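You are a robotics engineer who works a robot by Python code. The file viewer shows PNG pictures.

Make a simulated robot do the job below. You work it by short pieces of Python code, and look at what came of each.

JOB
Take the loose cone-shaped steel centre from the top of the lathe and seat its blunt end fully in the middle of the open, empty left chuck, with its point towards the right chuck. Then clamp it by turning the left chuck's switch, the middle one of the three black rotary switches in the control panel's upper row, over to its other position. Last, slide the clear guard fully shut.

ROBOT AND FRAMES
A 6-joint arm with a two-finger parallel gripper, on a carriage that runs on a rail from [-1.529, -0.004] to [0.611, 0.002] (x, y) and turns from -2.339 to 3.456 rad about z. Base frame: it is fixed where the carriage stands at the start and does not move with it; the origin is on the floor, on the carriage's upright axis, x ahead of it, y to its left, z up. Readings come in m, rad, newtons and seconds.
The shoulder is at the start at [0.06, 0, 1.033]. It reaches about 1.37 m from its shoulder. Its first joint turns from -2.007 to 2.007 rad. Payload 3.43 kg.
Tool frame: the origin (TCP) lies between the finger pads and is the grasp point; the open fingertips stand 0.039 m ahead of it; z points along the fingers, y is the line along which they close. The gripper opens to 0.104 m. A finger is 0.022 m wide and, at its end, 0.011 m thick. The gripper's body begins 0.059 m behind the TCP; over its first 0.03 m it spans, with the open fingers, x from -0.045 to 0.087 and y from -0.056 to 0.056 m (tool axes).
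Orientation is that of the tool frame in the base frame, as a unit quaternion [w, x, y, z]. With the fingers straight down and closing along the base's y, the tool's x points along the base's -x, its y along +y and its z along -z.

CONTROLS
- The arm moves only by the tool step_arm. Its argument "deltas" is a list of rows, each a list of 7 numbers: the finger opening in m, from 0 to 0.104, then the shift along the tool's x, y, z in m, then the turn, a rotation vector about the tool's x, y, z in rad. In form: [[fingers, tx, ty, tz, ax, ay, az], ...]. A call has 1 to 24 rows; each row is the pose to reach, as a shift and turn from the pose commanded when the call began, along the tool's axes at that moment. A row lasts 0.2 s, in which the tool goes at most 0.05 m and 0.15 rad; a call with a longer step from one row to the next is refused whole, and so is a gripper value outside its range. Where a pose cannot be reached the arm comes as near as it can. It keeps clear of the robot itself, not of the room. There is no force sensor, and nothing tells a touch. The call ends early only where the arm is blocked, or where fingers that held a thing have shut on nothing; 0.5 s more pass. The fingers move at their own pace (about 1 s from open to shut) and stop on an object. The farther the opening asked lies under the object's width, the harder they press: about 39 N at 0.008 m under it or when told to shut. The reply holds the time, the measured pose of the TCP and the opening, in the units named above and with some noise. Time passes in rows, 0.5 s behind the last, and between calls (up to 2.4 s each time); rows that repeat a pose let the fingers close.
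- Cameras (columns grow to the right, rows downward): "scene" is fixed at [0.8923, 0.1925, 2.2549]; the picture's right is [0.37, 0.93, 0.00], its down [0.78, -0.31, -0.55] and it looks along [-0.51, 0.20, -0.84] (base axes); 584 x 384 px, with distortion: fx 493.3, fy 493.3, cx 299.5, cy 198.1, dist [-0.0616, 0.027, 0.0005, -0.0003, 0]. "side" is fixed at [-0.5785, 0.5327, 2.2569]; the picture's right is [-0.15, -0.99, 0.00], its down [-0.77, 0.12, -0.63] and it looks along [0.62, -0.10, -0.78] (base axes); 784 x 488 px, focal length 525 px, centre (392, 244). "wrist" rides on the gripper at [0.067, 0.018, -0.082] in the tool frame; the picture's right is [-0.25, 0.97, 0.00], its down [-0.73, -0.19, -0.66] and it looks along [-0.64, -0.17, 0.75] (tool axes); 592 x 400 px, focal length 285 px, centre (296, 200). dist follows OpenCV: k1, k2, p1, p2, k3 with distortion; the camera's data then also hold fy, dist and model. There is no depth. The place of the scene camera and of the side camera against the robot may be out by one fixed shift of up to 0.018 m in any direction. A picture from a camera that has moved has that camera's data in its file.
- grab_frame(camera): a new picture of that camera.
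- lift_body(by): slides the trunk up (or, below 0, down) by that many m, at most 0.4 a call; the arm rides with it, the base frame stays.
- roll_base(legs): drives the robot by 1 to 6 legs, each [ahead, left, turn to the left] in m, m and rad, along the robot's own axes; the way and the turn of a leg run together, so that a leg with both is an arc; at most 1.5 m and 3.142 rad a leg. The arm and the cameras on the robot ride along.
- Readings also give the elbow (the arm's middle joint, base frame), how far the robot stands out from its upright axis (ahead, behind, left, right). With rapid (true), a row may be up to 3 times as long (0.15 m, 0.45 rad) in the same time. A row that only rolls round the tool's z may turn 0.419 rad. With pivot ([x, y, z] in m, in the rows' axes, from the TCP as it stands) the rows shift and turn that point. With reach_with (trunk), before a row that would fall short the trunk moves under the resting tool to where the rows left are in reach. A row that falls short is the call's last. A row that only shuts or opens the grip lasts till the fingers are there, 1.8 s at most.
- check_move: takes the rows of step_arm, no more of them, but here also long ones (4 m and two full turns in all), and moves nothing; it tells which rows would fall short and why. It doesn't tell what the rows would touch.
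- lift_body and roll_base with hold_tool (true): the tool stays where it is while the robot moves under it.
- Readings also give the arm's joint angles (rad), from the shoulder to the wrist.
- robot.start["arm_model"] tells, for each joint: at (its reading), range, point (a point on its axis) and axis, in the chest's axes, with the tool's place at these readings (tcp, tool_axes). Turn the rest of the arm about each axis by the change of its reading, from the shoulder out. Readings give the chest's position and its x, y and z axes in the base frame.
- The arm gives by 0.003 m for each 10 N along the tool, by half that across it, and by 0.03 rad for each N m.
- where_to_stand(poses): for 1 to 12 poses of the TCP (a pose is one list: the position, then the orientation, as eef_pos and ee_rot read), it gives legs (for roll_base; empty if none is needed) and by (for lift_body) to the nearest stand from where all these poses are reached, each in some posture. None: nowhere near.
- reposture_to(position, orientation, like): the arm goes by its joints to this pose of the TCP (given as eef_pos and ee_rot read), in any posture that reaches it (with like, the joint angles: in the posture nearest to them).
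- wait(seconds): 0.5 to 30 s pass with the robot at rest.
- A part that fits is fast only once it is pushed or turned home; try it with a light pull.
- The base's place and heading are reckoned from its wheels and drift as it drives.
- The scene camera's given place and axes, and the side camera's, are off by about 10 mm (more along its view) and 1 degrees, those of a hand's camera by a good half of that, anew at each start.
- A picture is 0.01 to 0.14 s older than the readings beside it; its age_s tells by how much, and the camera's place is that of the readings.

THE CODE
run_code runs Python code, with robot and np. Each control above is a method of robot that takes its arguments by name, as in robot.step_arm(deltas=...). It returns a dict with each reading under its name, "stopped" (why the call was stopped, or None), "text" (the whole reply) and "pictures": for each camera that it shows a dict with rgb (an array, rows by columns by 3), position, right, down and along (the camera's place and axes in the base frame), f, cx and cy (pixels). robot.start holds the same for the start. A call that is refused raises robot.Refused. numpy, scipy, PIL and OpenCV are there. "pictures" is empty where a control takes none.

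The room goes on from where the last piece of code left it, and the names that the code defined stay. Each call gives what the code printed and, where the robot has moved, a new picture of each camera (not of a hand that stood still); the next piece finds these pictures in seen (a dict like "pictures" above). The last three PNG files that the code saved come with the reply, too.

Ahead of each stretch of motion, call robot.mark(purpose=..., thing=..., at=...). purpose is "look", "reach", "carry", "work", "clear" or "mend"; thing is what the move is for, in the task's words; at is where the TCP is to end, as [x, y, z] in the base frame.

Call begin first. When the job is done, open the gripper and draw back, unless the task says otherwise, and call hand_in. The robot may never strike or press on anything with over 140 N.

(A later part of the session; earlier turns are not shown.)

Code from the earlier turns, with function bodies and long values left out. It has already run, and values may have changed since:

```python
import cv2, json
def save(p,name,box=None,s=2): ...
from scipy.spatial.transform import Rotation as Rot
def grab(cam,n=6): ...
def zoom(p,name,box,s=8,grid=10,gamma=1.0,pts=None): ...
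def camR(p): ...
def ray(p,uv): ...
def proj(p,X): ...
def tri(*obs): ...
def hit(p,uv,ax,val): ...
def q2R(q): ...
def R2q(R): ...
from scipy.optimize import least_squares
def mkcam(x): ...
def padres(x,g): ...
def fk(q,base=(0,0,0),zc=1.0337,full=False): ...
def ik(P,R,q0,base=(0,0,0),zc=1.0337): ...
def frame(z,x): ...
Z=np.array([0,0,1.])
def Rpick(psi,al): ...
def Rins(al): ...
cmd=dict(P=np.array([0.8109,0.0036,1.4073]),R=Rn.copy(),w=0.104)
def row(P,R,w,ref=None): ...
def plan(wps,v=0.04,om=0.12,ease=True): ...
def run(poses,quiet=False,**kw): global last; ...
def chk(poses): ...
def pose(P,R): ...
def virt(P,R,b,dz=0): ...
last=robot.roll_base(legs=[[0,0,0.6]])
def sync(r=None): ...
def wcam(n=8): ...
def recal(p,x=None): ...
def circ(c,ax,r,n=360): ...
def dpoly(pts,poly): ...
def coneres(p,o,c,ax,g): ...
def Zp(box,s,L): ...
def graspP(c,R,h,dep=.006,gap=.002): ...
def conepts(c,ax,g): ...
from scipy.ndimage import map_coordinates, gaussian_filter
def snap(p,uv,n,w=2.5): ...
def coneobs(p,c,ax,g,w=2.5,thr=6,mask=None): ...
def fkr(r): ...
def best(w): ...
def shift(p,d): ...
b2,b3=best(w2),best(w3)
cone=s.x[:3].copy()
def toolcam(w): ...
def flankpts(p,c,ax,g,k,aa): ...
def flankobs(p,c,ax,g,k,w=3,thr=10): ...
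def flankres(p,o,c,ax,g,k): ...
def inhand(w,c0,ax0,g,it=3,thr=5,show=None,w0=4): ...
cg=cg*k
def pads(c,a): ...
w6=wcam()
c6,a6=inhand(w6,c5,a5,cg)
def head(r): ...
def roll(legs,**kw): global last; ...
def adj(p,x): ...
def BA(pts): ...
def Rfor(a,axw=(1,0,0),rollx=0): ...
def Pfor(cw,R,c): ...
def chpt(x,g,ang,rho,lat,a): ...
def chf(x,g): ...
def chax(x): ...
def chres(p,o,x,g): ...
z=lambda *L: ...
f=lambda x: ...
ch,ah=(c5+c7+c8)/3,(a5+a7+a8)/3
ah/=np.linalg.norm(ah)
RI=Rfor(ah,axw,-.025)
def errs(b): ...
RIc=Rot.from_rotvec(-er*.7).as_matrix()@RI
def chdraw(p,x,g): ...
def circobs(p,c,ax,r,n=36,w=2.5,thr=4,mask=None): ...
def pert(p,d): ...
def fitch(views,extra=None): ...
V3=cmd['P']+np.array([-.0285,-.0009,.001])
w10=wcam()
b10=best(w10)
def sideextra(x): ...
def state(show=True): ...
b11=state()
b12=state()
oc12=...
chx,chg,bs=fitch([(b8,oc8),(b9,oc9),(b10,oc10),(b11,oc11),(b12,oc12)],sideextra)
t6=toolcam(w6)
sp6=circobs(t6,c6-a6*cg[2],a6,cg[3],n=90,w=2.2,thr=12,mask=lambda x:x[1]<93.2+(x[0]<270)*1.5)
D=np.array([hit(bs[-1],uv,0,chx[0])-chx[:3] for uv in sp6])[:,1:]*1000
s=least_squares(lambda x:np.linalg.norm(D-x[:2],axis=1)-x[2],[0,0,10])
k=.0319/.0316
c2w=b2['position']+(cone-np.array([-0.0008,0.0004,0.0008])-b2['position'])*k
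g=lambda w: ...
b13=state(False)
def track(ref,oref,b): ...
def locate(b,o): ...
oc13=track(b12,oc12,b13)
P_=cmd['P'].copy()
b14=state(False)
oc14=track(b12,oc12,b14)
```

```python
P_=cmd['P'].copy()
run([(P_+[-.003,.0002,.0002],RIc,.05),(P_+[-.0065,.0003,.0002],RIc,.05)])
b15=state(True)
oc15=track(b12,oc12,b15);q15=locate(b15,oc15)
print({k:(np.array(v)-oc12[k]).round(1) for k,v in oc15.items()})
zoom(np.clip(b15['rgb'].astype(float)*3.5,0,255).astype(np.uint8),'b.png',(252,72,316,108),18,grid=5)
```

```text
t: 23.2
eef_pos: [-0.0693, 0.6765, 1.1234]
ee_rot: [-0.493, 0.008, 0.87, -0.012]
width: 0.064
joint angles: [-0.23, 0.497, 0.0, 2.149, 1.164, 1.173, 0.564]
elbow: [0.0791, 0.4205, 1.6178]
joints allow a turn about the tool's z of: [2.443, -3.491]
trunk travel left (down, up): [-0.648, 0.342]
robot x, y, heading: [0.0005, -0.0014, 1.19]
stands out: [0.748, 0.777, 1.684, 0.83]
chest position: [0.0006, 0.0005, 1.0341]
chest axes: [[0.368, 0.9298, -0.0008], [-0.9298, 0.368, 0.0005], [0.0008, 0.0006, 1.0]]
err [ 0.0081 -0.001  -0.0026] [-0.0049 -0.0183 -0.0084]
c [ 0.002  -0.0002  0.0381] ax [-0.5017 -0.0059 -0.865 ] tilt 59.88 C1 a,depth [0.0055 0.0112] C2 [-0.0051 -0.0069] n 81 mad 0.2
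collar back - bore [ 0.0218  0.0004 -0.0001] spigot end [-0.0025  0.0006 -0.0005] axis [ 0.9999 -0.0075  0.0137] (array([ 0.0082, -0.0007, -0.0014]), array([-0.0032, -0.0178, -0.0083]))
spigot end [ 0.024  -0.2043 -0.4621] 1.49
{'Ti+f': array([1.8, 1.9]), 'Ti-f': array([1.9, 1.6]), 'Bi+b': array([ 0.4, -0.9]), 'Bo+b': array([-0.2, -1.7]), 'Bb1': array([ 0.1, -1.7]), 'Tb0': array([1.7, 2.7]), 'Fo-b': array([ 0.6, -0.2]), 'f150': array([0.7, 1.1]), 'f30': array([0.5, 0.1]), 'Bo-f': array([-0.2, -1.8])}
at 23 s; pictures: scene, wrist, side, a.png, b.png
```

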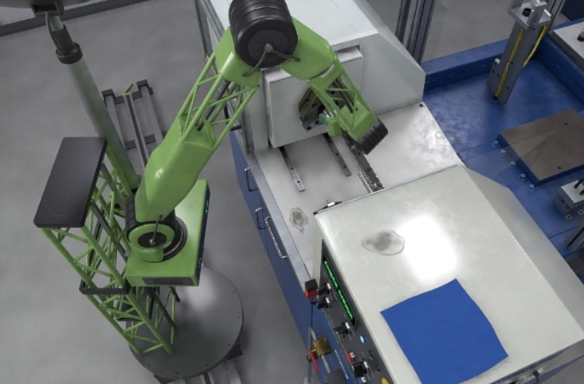

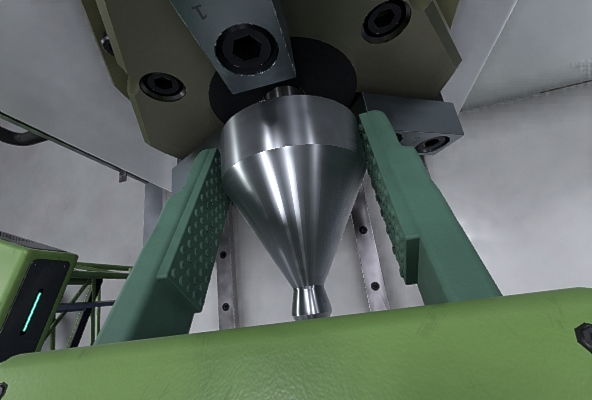

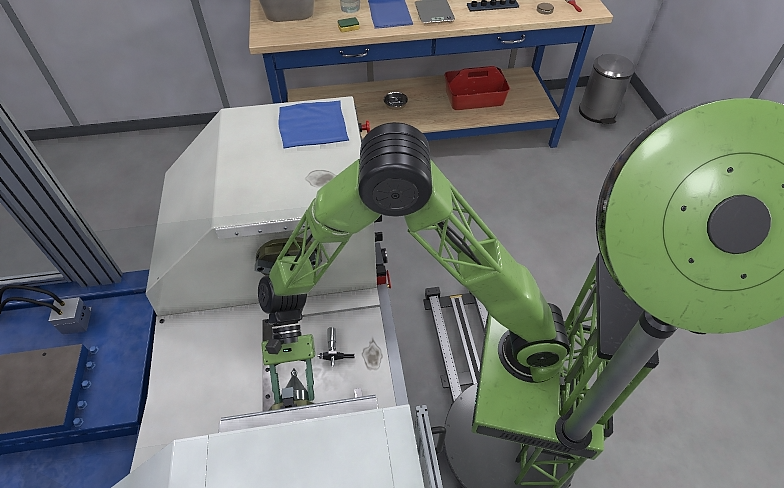

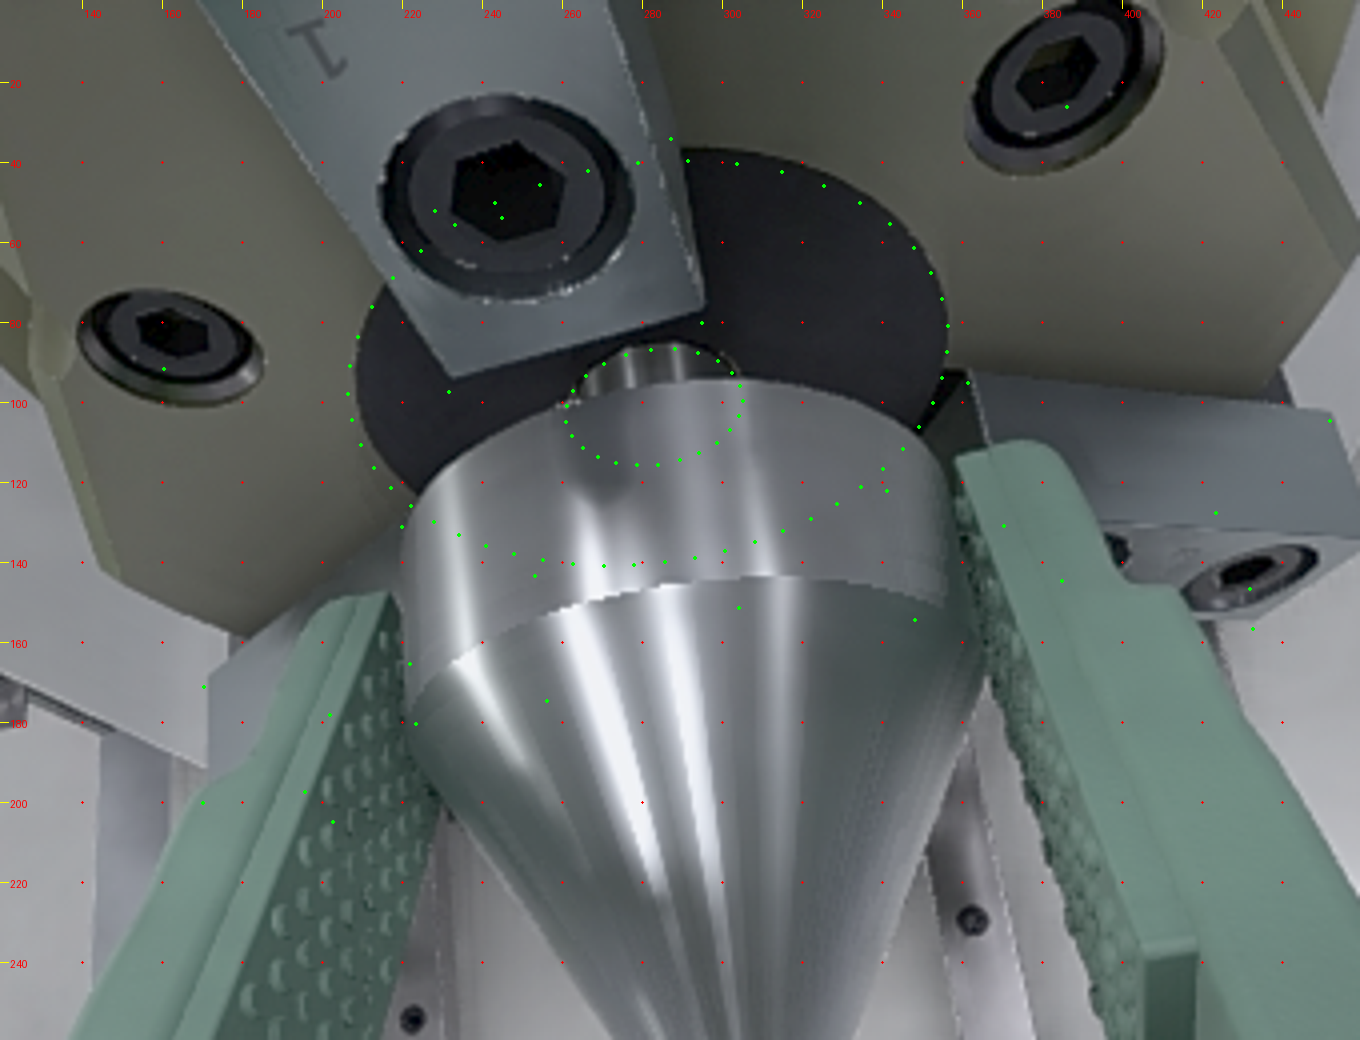

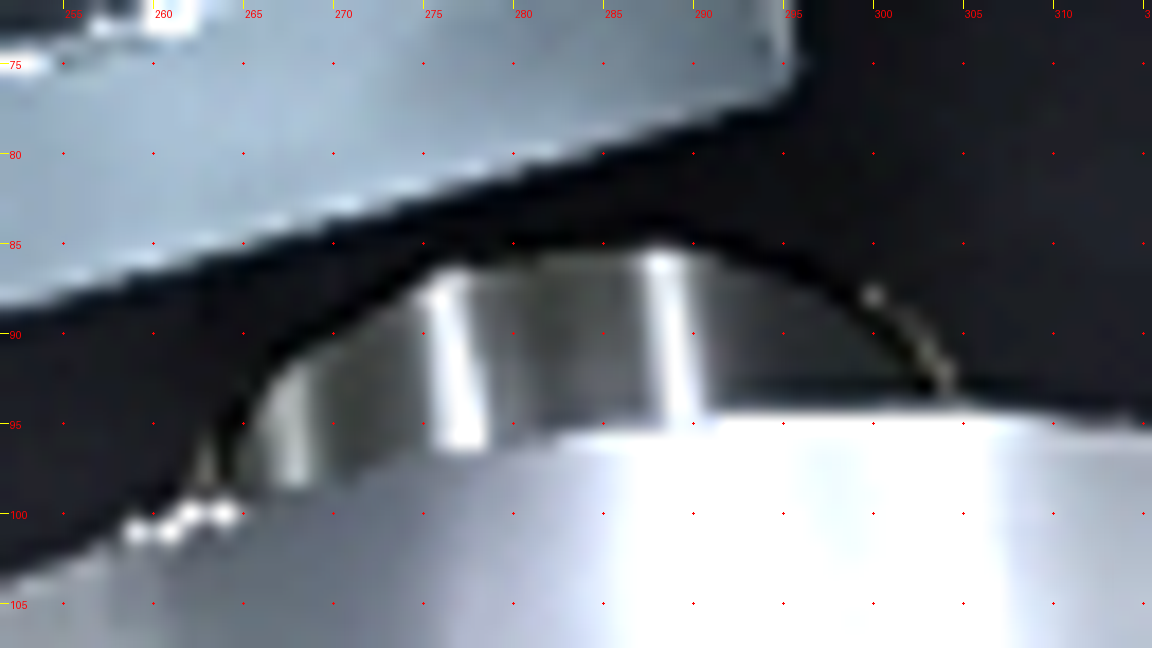

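```python
robot.mark(purpose='mend',thing='cone-shaped steel centre into the left chuck',at=[float(x) for x in Pfor(chx[:3],RI,ch)])
print(cmd['P']-V3)
run([(V3+[-.008,.0003,.0007],RIc,.05),(V3+[-.003,.0003,.0006],RIc,.05)],quiet=True)
def look():
    b=state(False);o=track(b12,oc12,b);q=locate(b,o)
    print({k:(np.array(v)-oc12[k]).round(1) for k,v in o.items()})
    D=np.array([hit(q,uv,0,chx[0])-chx[:3] for uv in sp6])[:,1:]*1000
    print('if touching: y,z',least_squares(lambda x:np.linalg.norm(D-x[:2],axis=1)-9.9,[0,0]).x,'cmd',1000*(cmd['P']-V3),last['chest position'])
    zoom(np.clip(b['rgb'].astype(float)*3.5,0,255).astype(np.uint8),'a.png',(252,72,316,108),18,grid=5)
    return q
q16=look()
```

```text
[-0.0145 -0.0003  0.0017]
c [ 0.002  -0.0002  0.0381] ax [-0.5026 -0.0059 -0.8645] tilt 59.83 C1 a,depth [0.0055 0.0113] C2 [-0.0051 -0.0069] n 79 mad 0.2
collar back - bore [ 0.0252 -0.0005 -0.0001] spigot end [ 0.0009 -0.0005  0.0001] axis [ 1.     -0.001  -0.0063] (array([ 0.0004, -0.002 , -0.0009]), array([-0.0035,  0.0013, -0.0018]))
spigot end [ 4.6579 -1.0025  0.3476] 1.73
{'Ti+f': array([  2.9, -10.2]), 'Ti-f': array([  2.4, -10.7]), 'Bi+b': array([ 0.7, -6.3]), 'Bo+b': array([-0.7, -5.9]), 'Bb1': array([-1.1, -6.4]), 'Tb0': array([  3.3, -11. ]), 'Fo-b': array([ 2.4, -6. ]), 'f150': array([ 3.8, -8.1]), 'f30': array([ 0.3, -8.2]), 'Bo-f': array([-0.7, -6.2])}
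if touching: y,z [-1.8354 -4.7941] cmd [-3.   0.3  0.6] [-0.0009, 0.0, 1.0331]
at 25 s; pictures: scene, wrist, side, a.png
```

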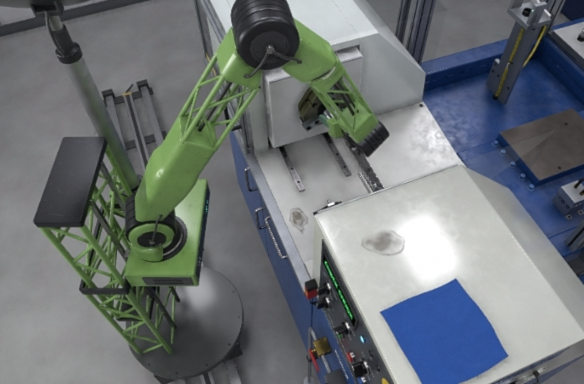

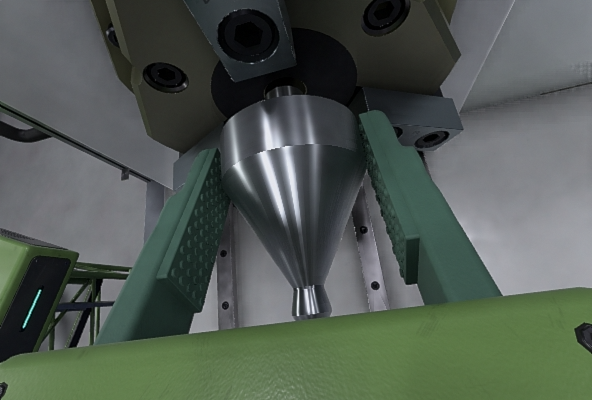

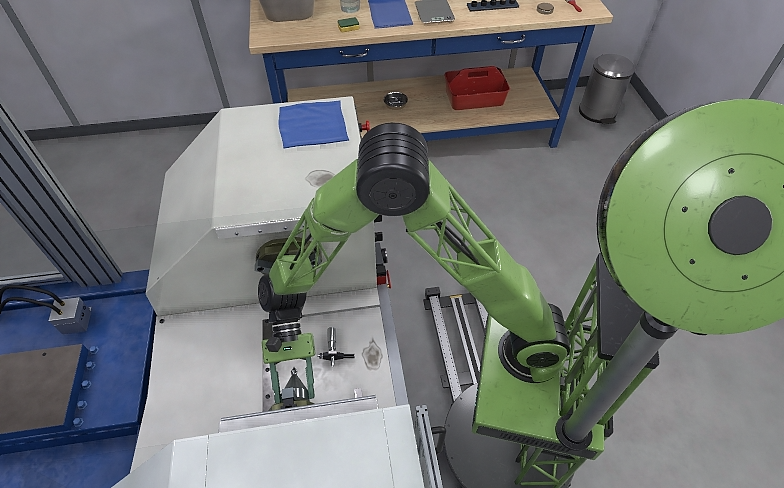

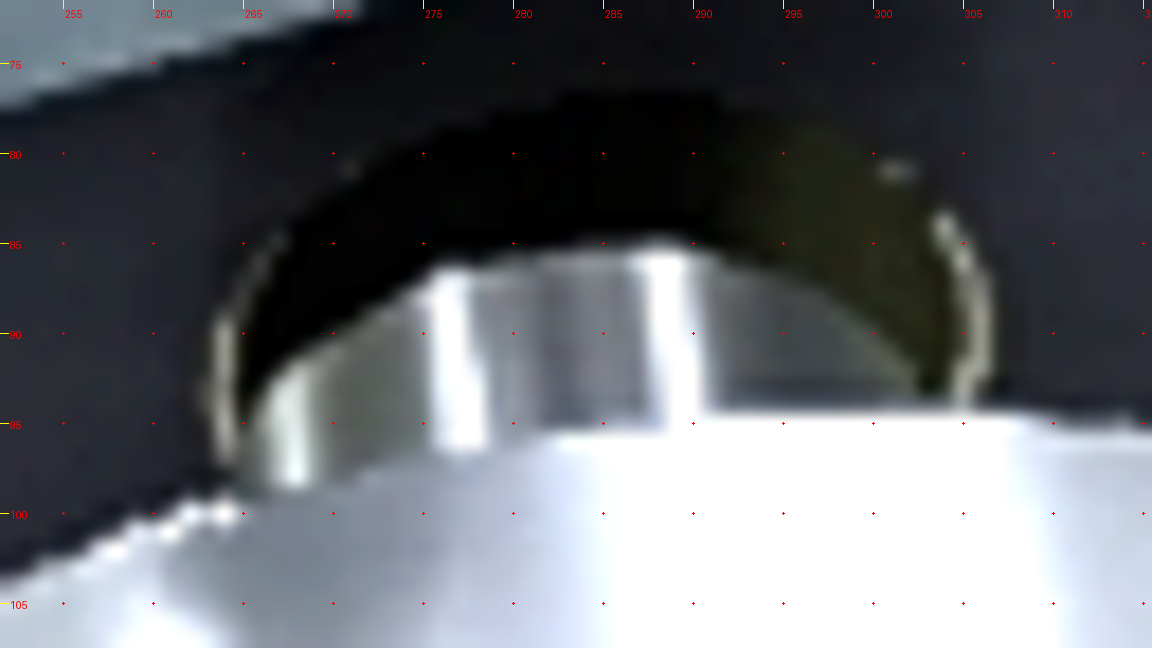

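```python
run([(V3+[-.0045,.0005,.0006],RIc,.05)],quiet=True)
q17=look()
```

```text
c [ 0.002  -0.0002  0.0381] ax [-0.5027 -0.0065 -0.8644] tilt 59.82 C1 a,depth [0.0055 0.0113] C2 [-0.0051 -0.0069] n 79 mad 0.2
collar back - bore [ 0.0248 -0.0003  0.0003] spigot end [ 0.0004 -0.0003  0.0004] axis [ 1.     -0.0008 -0.0061] (array([ 0.0015, -0.002 , -0.0005]), array([-0.0031,  0.0008, -0.0009]))
spigot end [ 3.8447 -0.6641  0.4292] 1.58
{'Ti+f': array([ 2.6, -7.8]), 'Ti-f': array([ 1.2, -7.9]), 'Bi+b': array([-0.2, -4.8]), 'Bo+b': array([-1.3, -4.4]), 'Bb1': array([-0.6, -5.2]), 'Tb0': array([ 2.5, -7.8]), 'Fo-b': array([ 2. , -4.9]), 'f150': array([ 3.1, -6.2]), 'f30': array([-0.6, -5.6]), 'Bo-f': array([-0.3, -5.2])}
if touching: y,z [-1.3285 -3.8244] cmd [-4.5  0.5  0.6] [-0.001, 0.0001, 1.0331]
at 25 s; pictures: scene, wrist, side, a.png
```

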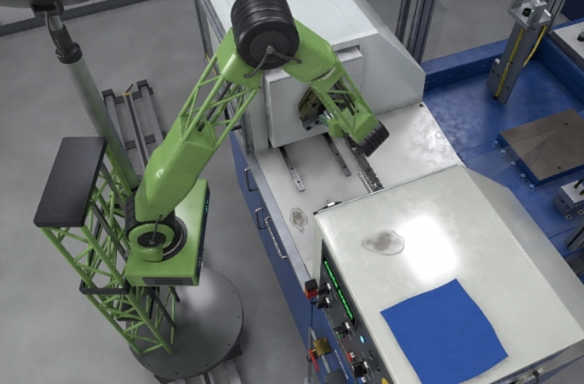

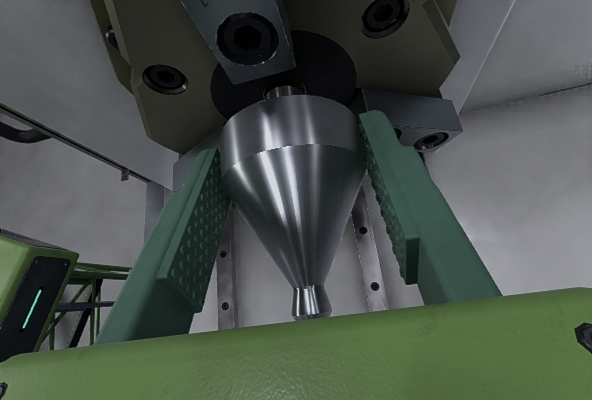

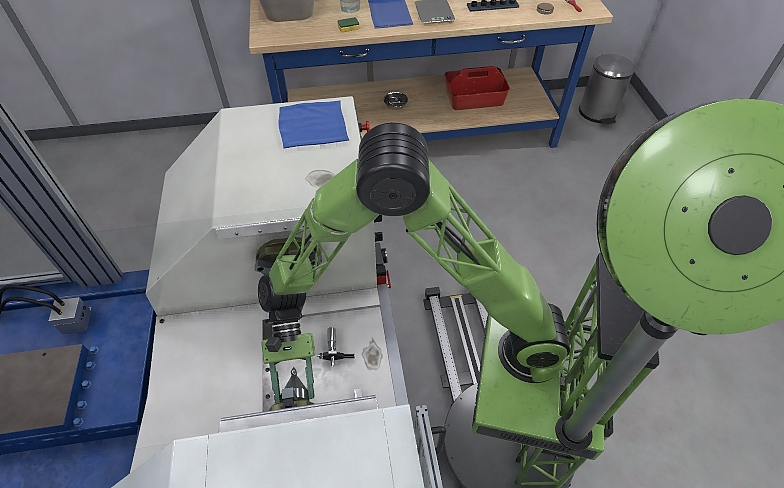

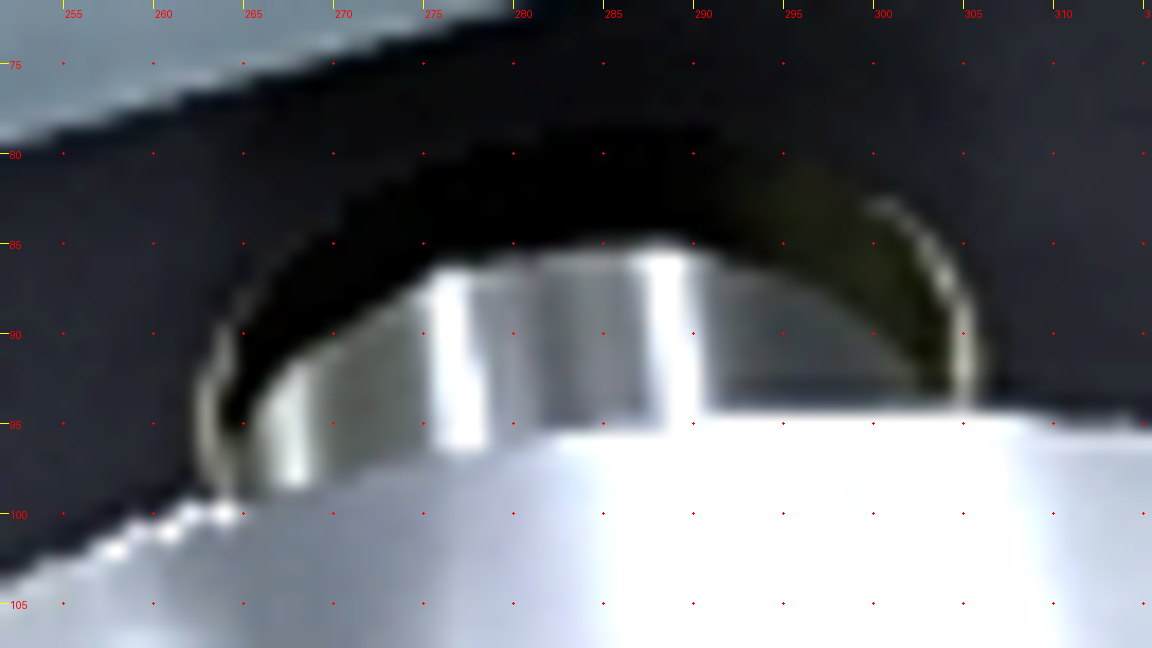

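```python
def locate(b,o,pr=True):
    s=least_squares(lambda d:np.r_[chres(pert(b,d),o,chx,chg)/.4,d[:3]/[.01,.002,.0006],d[3:]/[.0012,.0012,.004]],np.zeros(6),x_scale=.001,loss='soft_l1');q=pert(b,s.x)
    if pr:print('spigot end',1000*(q['Pt']+q['Rt']@(ch-ah*.0236)-chx[:3]),'axis',q['Rt']@ah,s.x,s.fun.std().round(2))
    return q
run([(V3+[-.0076,.0010,.0003],RIc,.05)],quiet=True)
q18=look()
```

```text
c [ 0.002  -0.0002  0.038 ] ax [-0.5032 -0.0045 -0.8641] tilt 59.78 C1 a,depth [0.0054 0.0113] C2 [-0.0051 -0.0069] n 79 mad 0.19
collar back - bore [ 0.0211  0.0004 -0.0008] spigot end [-0.0033  0.0004 -0.0006] axis [ 1.      0.0011 -0.0062] (array([ 0.0008, -0.0017, -0.0013]), array([-0.0043,  0.0004, -0.001 ]))
spigot end [ 0.0919 -0.1791  0.0886] axis [ 1.      0.0034 -0.0044] [ 0.0027 -0.0004  0.0009  0.0007  0.      0.0013] 1.4
{'Ti+f': array([1.2, 0.2]), 'Ti-f': array([1.2, 0.3]), 'Bi+b': array([0.8, 0.7]), 'Bo+b': array([0.5, 0.8]), 'Bb1': array([-0.3,  1. ]), 'Tb0': array([1.1, 0.7]), 'Fo-b': array([ 0.9, -0.1]), 'f150': array([1.4, 0.1]), 'f30': array([0.7, 1. ]), 'Bo-f': array([0.2, 0.7])}
if touching: y,z [-0.0426 -0.0608] cmd [-7.6  1.   0.3] [-0.001, 0.0001, 1.0331]
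at 26 s; pictures: scene, wrist, side, a.png
```

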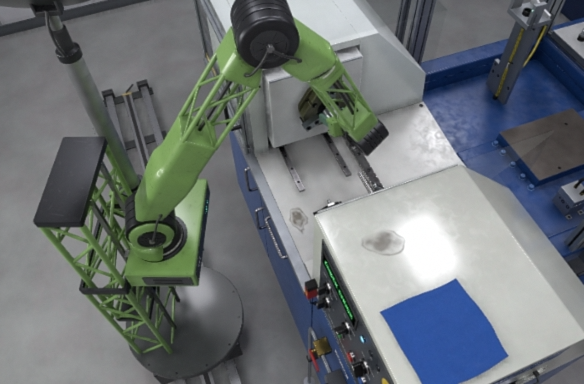

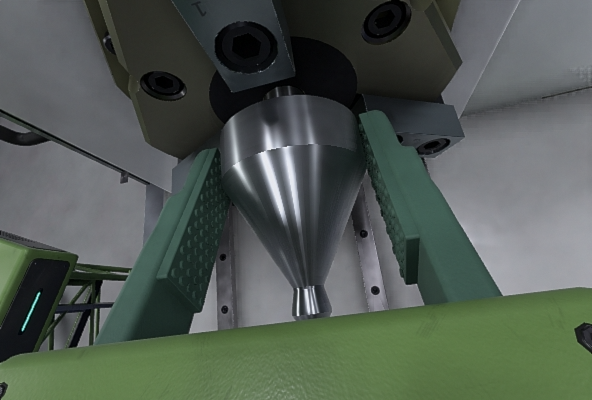

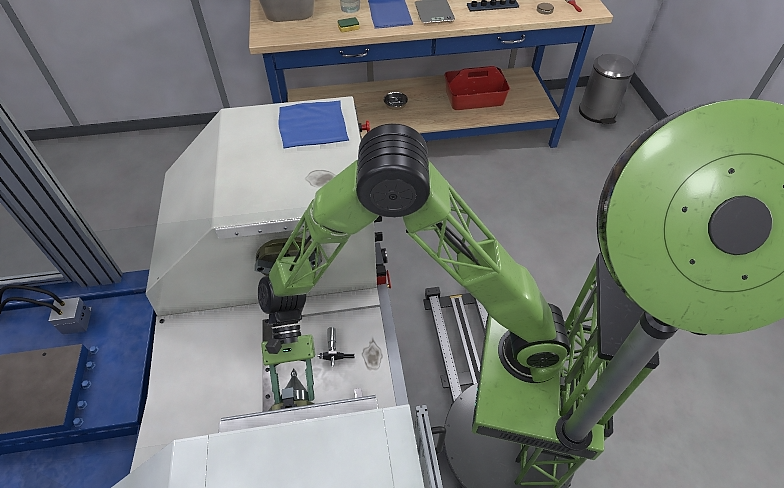

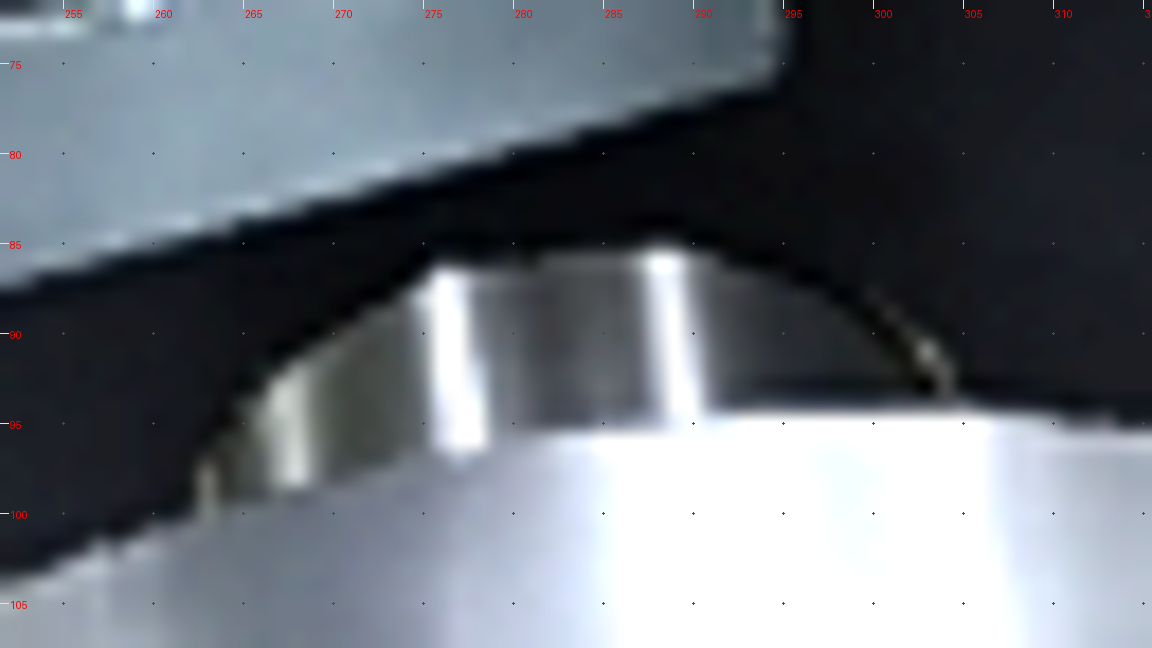

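```python
robot.mark(purpose='work',thing='cone-shaped steel centre into the left chuck',at=[float(x) for x in V3+[-.032,.001,0]])
run([(V3+[-.0095,.0010,.0003],RIc,.05),(V3+[-.0125,.0010,.0003],RIc,.05)],quiet=True)
q19=look()
```

```text
c [ 0.002  -0.0002  0.0381] ax [-0.5037 -0.006  -0.8638] tilt 59.75 C1 a,depth [0.0055 0.0113] C2 [-0.0051 -0.0069] n 81 mad 0.2
collar back - bore [ 0.0206 -0.0005 -0.0003] spigot end [-0.0038 -0.0005 -0.0002] axis [ 1.      0.0015 -0.0024] (array([ 0.0052, -0.0026, -0.0006]), array([-0.0046, -0.004 ,  0.001 ]))
spigot end [ 0.0698 -0.1621  0.2618] axis [1.     0.004  0.0001] [ 0.0031  0.0006  0.0006  0.0003 -0.0001 -0.    ] 1.35
{'Ti+f': array([1.6, 1.2]), 'Ti-f': array([0.8, 1.7]), 'Bi+b': array([0.8, 0.9]), 'Bo+b': array([0.3, 0.7]), 'Bb1': array([-0.3,  0.8]), 'Tb0': array([1.5, 1.9]), 'Fo-b': array([ 1.2, -0.2]), 'f150': array([1.6, 0.6]), 'f30': array([0.7, 1.6]), 'Bo-f': array([0.2, 0.4])}
if touching: y,z [-0.0164  0.1798] cmd [-12.5   1.    0.3] [-0.0004, 0.0, 1.033]
at 26 s; pictures: scene, wrist, side, a.png
```

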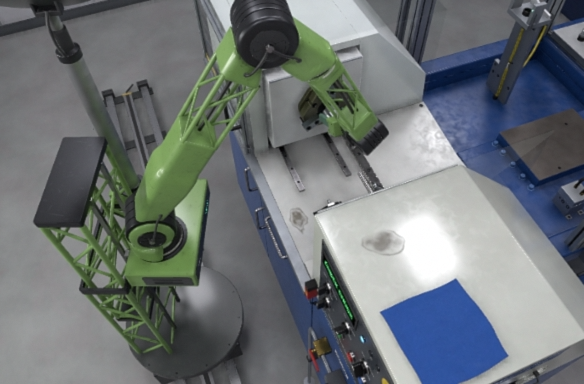

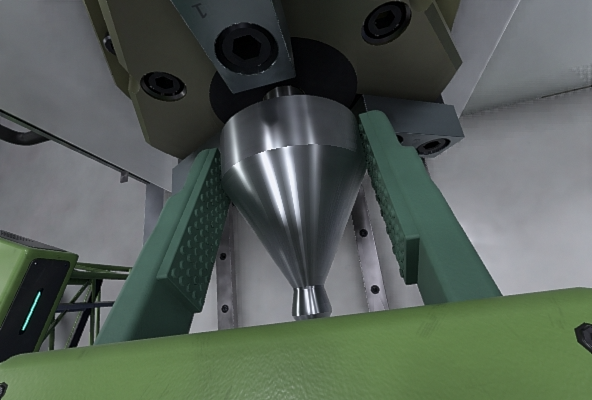

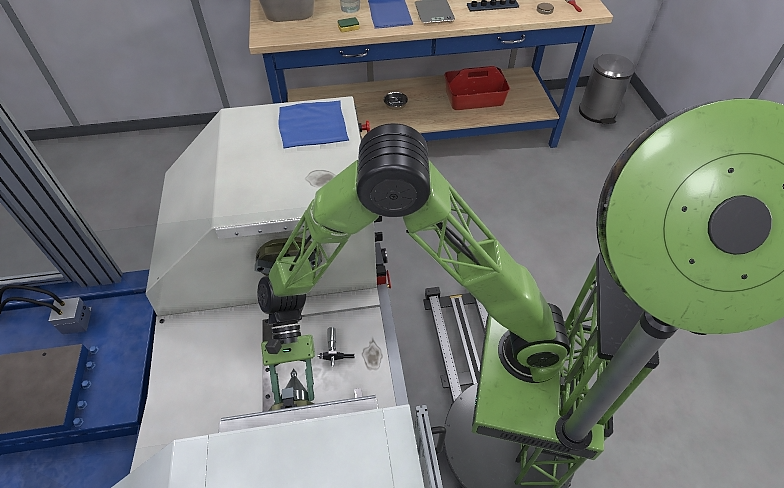

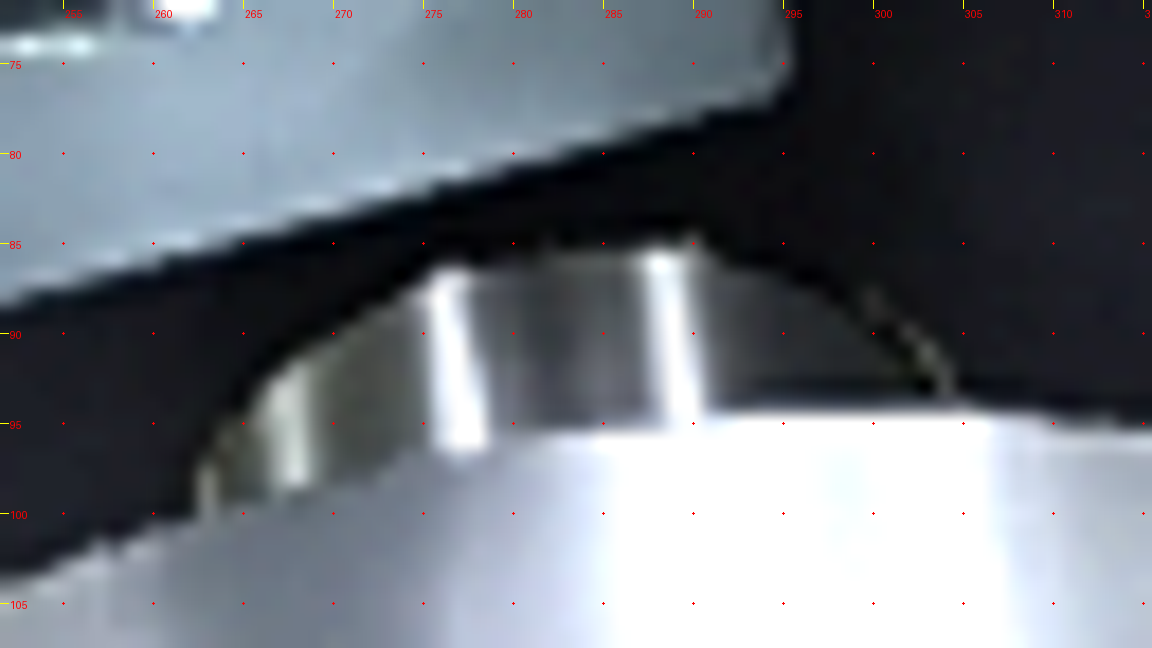

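```python
ref=recal(dict(bs[-1]));ref['rgb']=b12['rgb']
F=chf(chx,chg);axc=chax(chx)
E=[]
def addline(a,b,n,t0=.08,t1=.92):
    for t in np.linspace(t0,t1,n):E.append((F[a]+(F[b]-F[a])*t,(F[b]-F[a])/np.linalg.norm(F[b]-F[a])))
def addcirc(c,r,n):
    L=circ(c,axc,r,n)
    for i in range(n):d=L[i+1]-L[i-1 if i else n-1];E.append((L[i],d/np.linalg.norm(d)))
addline('Ti+f','Ti-f',14);addline('Ti+f','To+f',25);addline('Ti-f','To-f',25)
addline('Bi+b','Bo+b',16);addline('Bo+b','Bo+f',8);addline('Bo+f','Bo-f',8);addline('Fi-b','Fo-b',14);addline('Fo-b','Fo-f',8)
addcirc(chx[:3],chg[1],90);addcirc(F['Tb0'],.0092,36);addcirc(F['f150']-axc*.0007,.0097,30);addcirc(F['f30']-axc*.0007,.0097,30)
occ=np.zeros((400,592),np.uint8)
cv2.fillPoly(occ,[np.int32([(160,200),(190,145),(213,140),(218,115),(255,94),(260,82),(305,78),(312,89),(345,100),(358,107),(385,104),(405,140),(425,145),(520,400),(80,400)])],1)
def vis(uv):return 4<uv[0]<587 and 4<uv[1]<395 and not occ[int(uv[1]),int(uv[0])]
from scipy.ndimage import spline_filter
def prep(p):
    g=gaussian_filter(np.sqrt(p['rgb'].astype(float))*16,(.8,.8,0));return [spline_filter(g[...,k]) for k in range(3)]
def prof(G,uv,n,t):
    xy=uv+t[:,None]*n;d=np.array([-n[1],n[0]])
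    return np.mean([np.stack([map_coordinates(g,[xy[:,1]+s*d[1],xy[:,0]+s*d[0]],order=3,prefilter=False,mode='nearest') for g in G],1) for s in(-1,0,1)],0)
def nrm(p,X,T):
    a,b=proj(p,[X,X+T*.001]);d=(b-a)/np.linalg.norm(b-a);return a,np.array([d[1],-d[0]])
G=prep(ref);M=[];tt=np.linspace(-2.5,2.5,51)
for X,T in E:
    uv,n=nrm(ref,X,T)
    if not vis(uv):continue
    gr=np.gradient(prof(G,uv,n,tt),tt,axis=0);m=np.linalg.norm(gr,axis=1);i=m.argmax()
    if i in(0,50) or m[i]<6:continue
    o,d=ray(ref,uv+tt[i]*n);M.append((o+d*((X-o)@d),T,gr[i]/m[i]))
print(len(M))
def elocate(b,pr=True,w0=6):
    G=prep(b);d0=np.r_[off,0,0,0]
    for w in(w0,3,1.5):
        p=pert(b,d0);t=np.linspace(-w,w,61);Xs=[];Us=[];Ns=[]
        for X,T,c in M:
            uv,n=nrm(p,X,T)
            if not vis(uv):continue
            m=np.gradient(prof(G,uv,n,t),t,axis=0)@c;i=m.argmax()
            if i in(0,60) or m[i]<4:continue
            Xs.append(X);Us.append(uv+t[i]*n);Ns.append(n)
        s=least_squares(lambda d:np.r_[((proj(pert(b,d),Xs)-Us)*Ns).sum(1)/.25,d[:3]/.01,d[3:]/.004],d0,x_scale=.001,loss='cauchy');d0=s.x
    q=pert(b,d0)
    if pr:print('E spigot end',(1000*(q['Pt']+q['Rt']@(ch-ah*.0236)-chx[:3])).round(2),'axis',q['Rt']@ah,'d',d0,len(Xs),np.median(abs(s.fun)).round(2))
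    return q
for b in (b10,b11,b12,b13,b14):
    off=np.zeros(3);elocate(b)
for b in (q15,q16,q17,q18,q19):elocate(b)
```

```text
195
E spigot end [ 5.35 -0.66 -0.69] axis [ 1.      0.0011 -0.0041] d [-0.0002  0.0001  0.0002  0.0002 -0.0007  0.0006] 180 0.39
E spigot end [0.04 0.6  0.7 ] axis [ 1.     -0.0005  0.0005] d [ 0.0001 -0.0001 -0.0002  0.0002  0.0005 -0.0004] 188 0.39
E spigot end [-0.03  0.07 -0.37] axis [ 1.     -0.0002 -0.002 ] d [ 0.0005  0.0002 -0.0005 -0.001   0.     -0.0002] 194 0.05
E spigot end [-0.02  0.07 -0.37] axis [ 1.     -0.0027  0.0016] d [ 0.0006 -0.0001 -0.0004 -0.0006 -0.0001  0.0005] 192 0.36
E spigot end [-0.05 -0.17 -0.26] axis [ 1.     -0.0043  0.0016] d [ 0.0002 -0.0003 -0.0002 -0.0002  0.0007  0.0005] 191 0.43
E spigot end [ 0.08 -0.18 -0.23] axis [ 0.9999 -0.0052  0.0137] d [ 0.0001  0.      0.0002 -0.0007  0.0002 -0.0001] 190 0.41
E spigot end [ 4.6  -1.06  0.39] axis [ 1.      0.0016 -0.0042] d [-0.0001 -0.      0.0001 -0.0007 -0.001   0.0003] 187 0.39
E spigot end [ 3.89 -0.59  0.68] axis [ 1.      0.0015 -0.0038] d [ 0.      0.0001  0.0003 -0.0001 -0.0008 -0.0003] 188 0.38
E spigot end [-0.   -0.24  0.13] axis [ 1.      0.0031 -0.0041] d [-0.0001 -0.0001  0.0001 -0.0002 -0.0004 -0.0003] 193 0.37
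E spigot end [-0.03 -0.23  0.26] axis [1.     0.0034 0.0007] d [-0.0001 -0.0001  0.      0.0004 -0.0006 -0.0006] 190 0.36
at 26 s; pictures: none, as the robot has not moved
```

```python
robot.mark(purpose='mend',thing='cone-shaped steel centre into the left chuck',at=[float(x) for x in V3+[-.032,.001,0]])
sE=ch-ah*.0236;E0=V3+RIc@sE
def sp(x,y,z,tilt=0,yaw=0,rl=0,w=.05):
    R=Rot.from_rotvec([rl,-tilt,yaw]).as_matrix()@RIc;return (E0+np.array([x,y,z])/1000-R@sE,R,w)
off=np.array([.003,0,.0007])
def look():
    w=wcam();b=best(w);c,a=inhand(w,ch,ah,cg);print(errs(b));q=elocate(b)
    zoom(np.clip(b['rgb'].astype(float)*2.5,0,255).astype(np.uint8),'a.png',(200,40,380,170),6,grid=10,pts=proj(q,[m[0] for m in M]))
    return q
run([sp(-7,1.2,-.3,.01),sp(-6.5,1.2,-.8,.07),sp(-10,1.2,-.8,.07)],quiet=True)
q20=look()
```

```text
c [ 0.002  -0.0003  0.038 ] ax [-0.5041 -0.0051 -0.8637] tilt 59.73 C1 a,depth [0.0055 0.0113] C2 [-0.0051 -0.0068] n 78 mad 0.18
(array([ 0.0012, -0.0015, -0.0004]), array([-0.0044, -0.0031,  0.0016]))
E spigot end [-2.48  0.2  -1.04] axis [0.9976 0.005  0.0694] d [ 0.0021 -0.0003  0.0002 -0.0007 -0.0004  0.    ] 176 0.42
at 27 s; pictures: scene, wrist, side, a.png
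```

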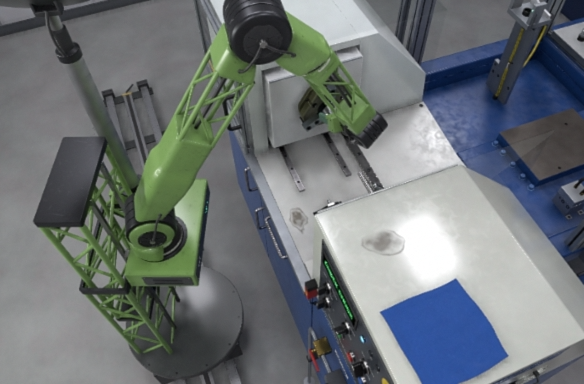

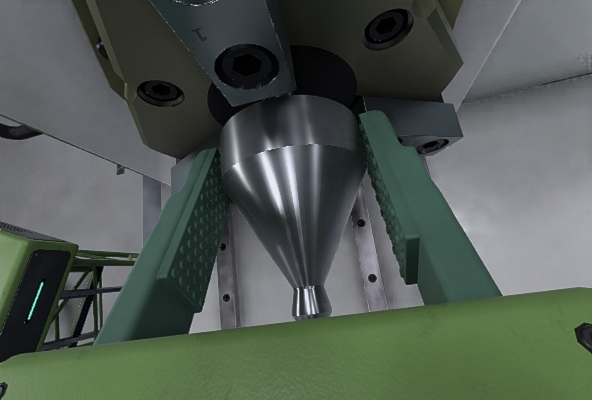

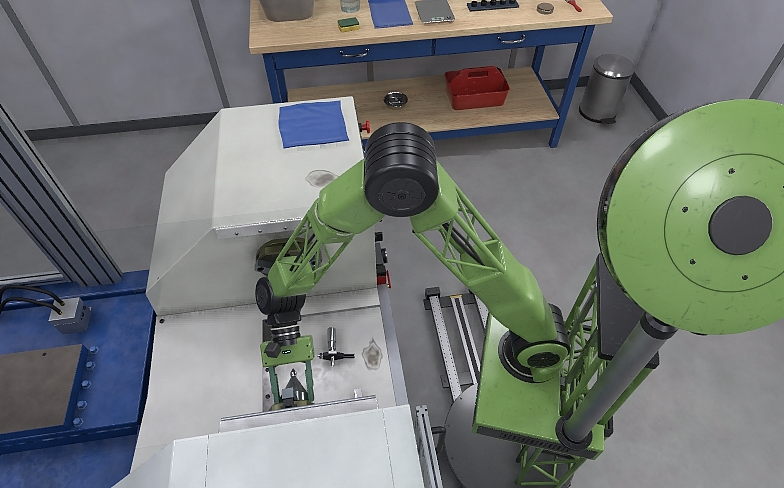

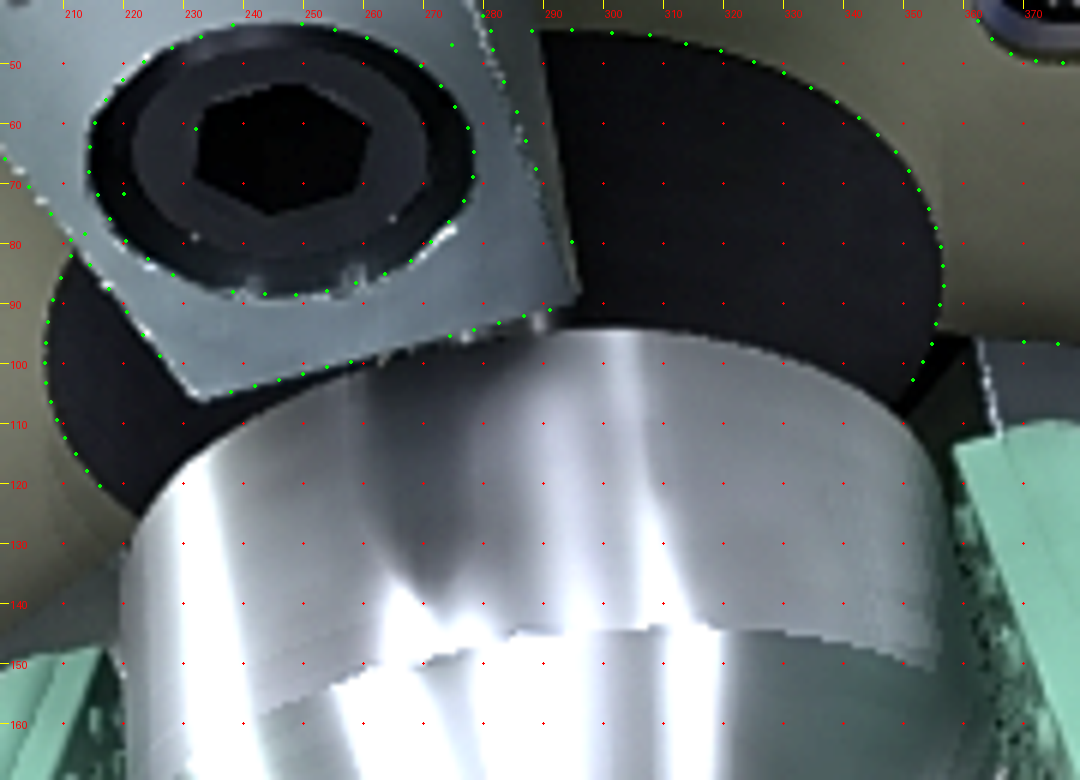

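```python
robot.mark(purpose='work',thing='cone-shaped steel centre into the left chuck',at=[float(x) for x in V3+[-.032,.001,0]])
off=np.array([.0025,0,.0003])
run([sp(-11,1.2,-.7,.035),sp(-13,1.2,-.7,.003),sp(-17,1.2,-.7,.003),sp(-22,1.2,-.7,.003)],quiet=True)
q21=look()
```

```text
c [ 0.0021 -0.0003  0.038 ] ax [-0.5049 -0.0038 -0.8632] tilt 59.67 C1 a,depth [0.0055 0.0113] C2 [-0.0051 -0.0068] n 75 mad 0.2
(array([ 0.0033, -0.0019, -0.0005]), array([-0.0037, -0.0007,  0.001 ]))
E spigot end [-11.82   0.09  -0.49] axis [1.     0.0032 0.0005] d [ 0.0027 -0.0001  0.0006 -0.0005 -0.0008 -0.0008] 150 0.4
at 28 s; pictures: scene, wrist, side, a.png
```

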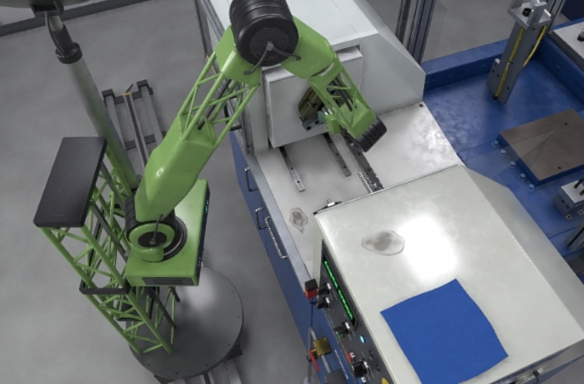

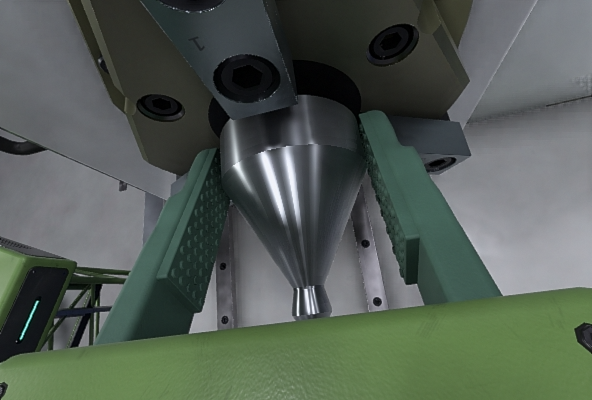

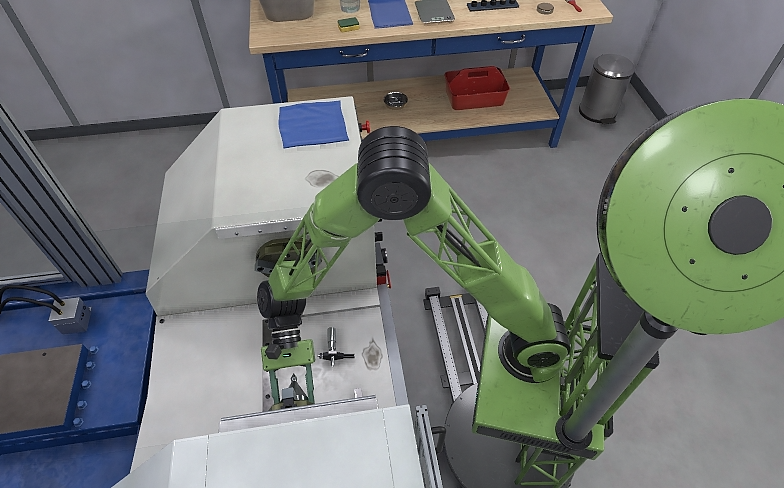

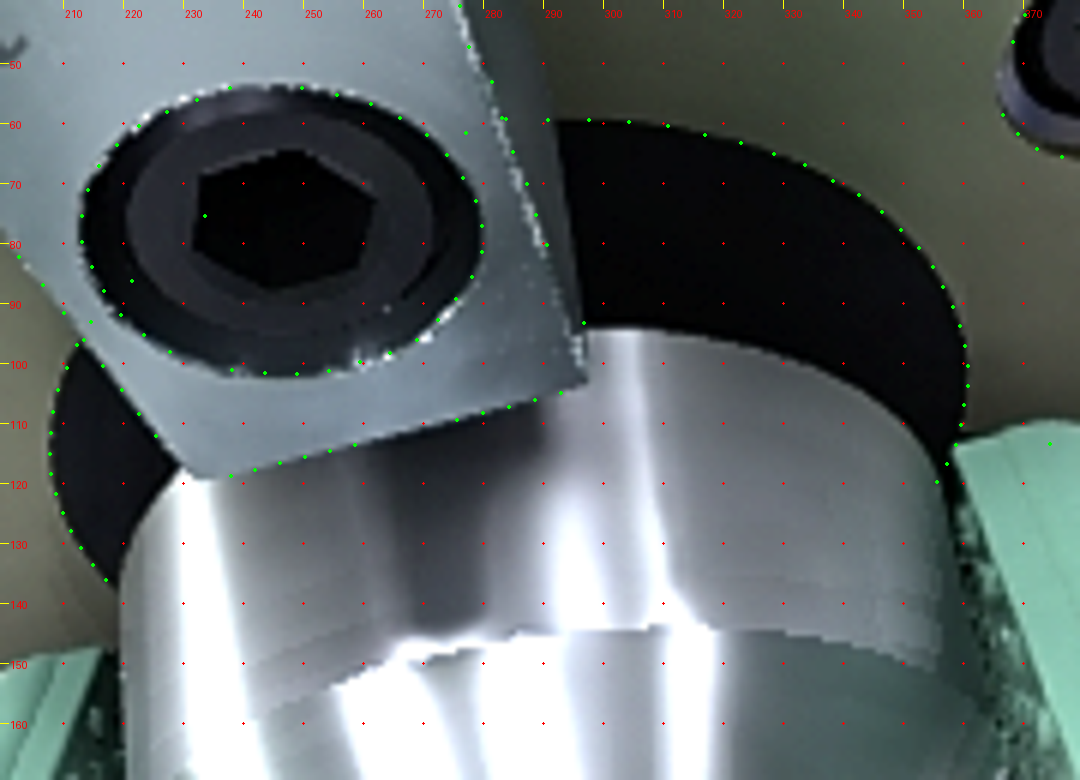

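```python
run([sp(-25.5,1.2,-.7,.003),sp(-29,1.2,-.7,.003)],quiet=True)
q22=look()
```

```text
c [ 0.002  -0.0002  0.0381] ax [-0.5035 -0.0046 -0.864 ] tilt 59.76 C1 a,depth [0.0055 0.0112] C2 [-0.0051 -0.0069] n 69 mad 0.22
(array([ 0.0008, -0.0027, -0.0002]), array([-0.0013, -0.0017, -0.0002]))
E spigot end [-21.3   -0.35  -0.3 ] axis [1.     0.0026 0.0015] d [ 0.0027  0.0002  0.0006  0.0006 -0.0009 -0.0002] 119 0.43
at 29 s; pictures: scene, wrist, side, a.png
```

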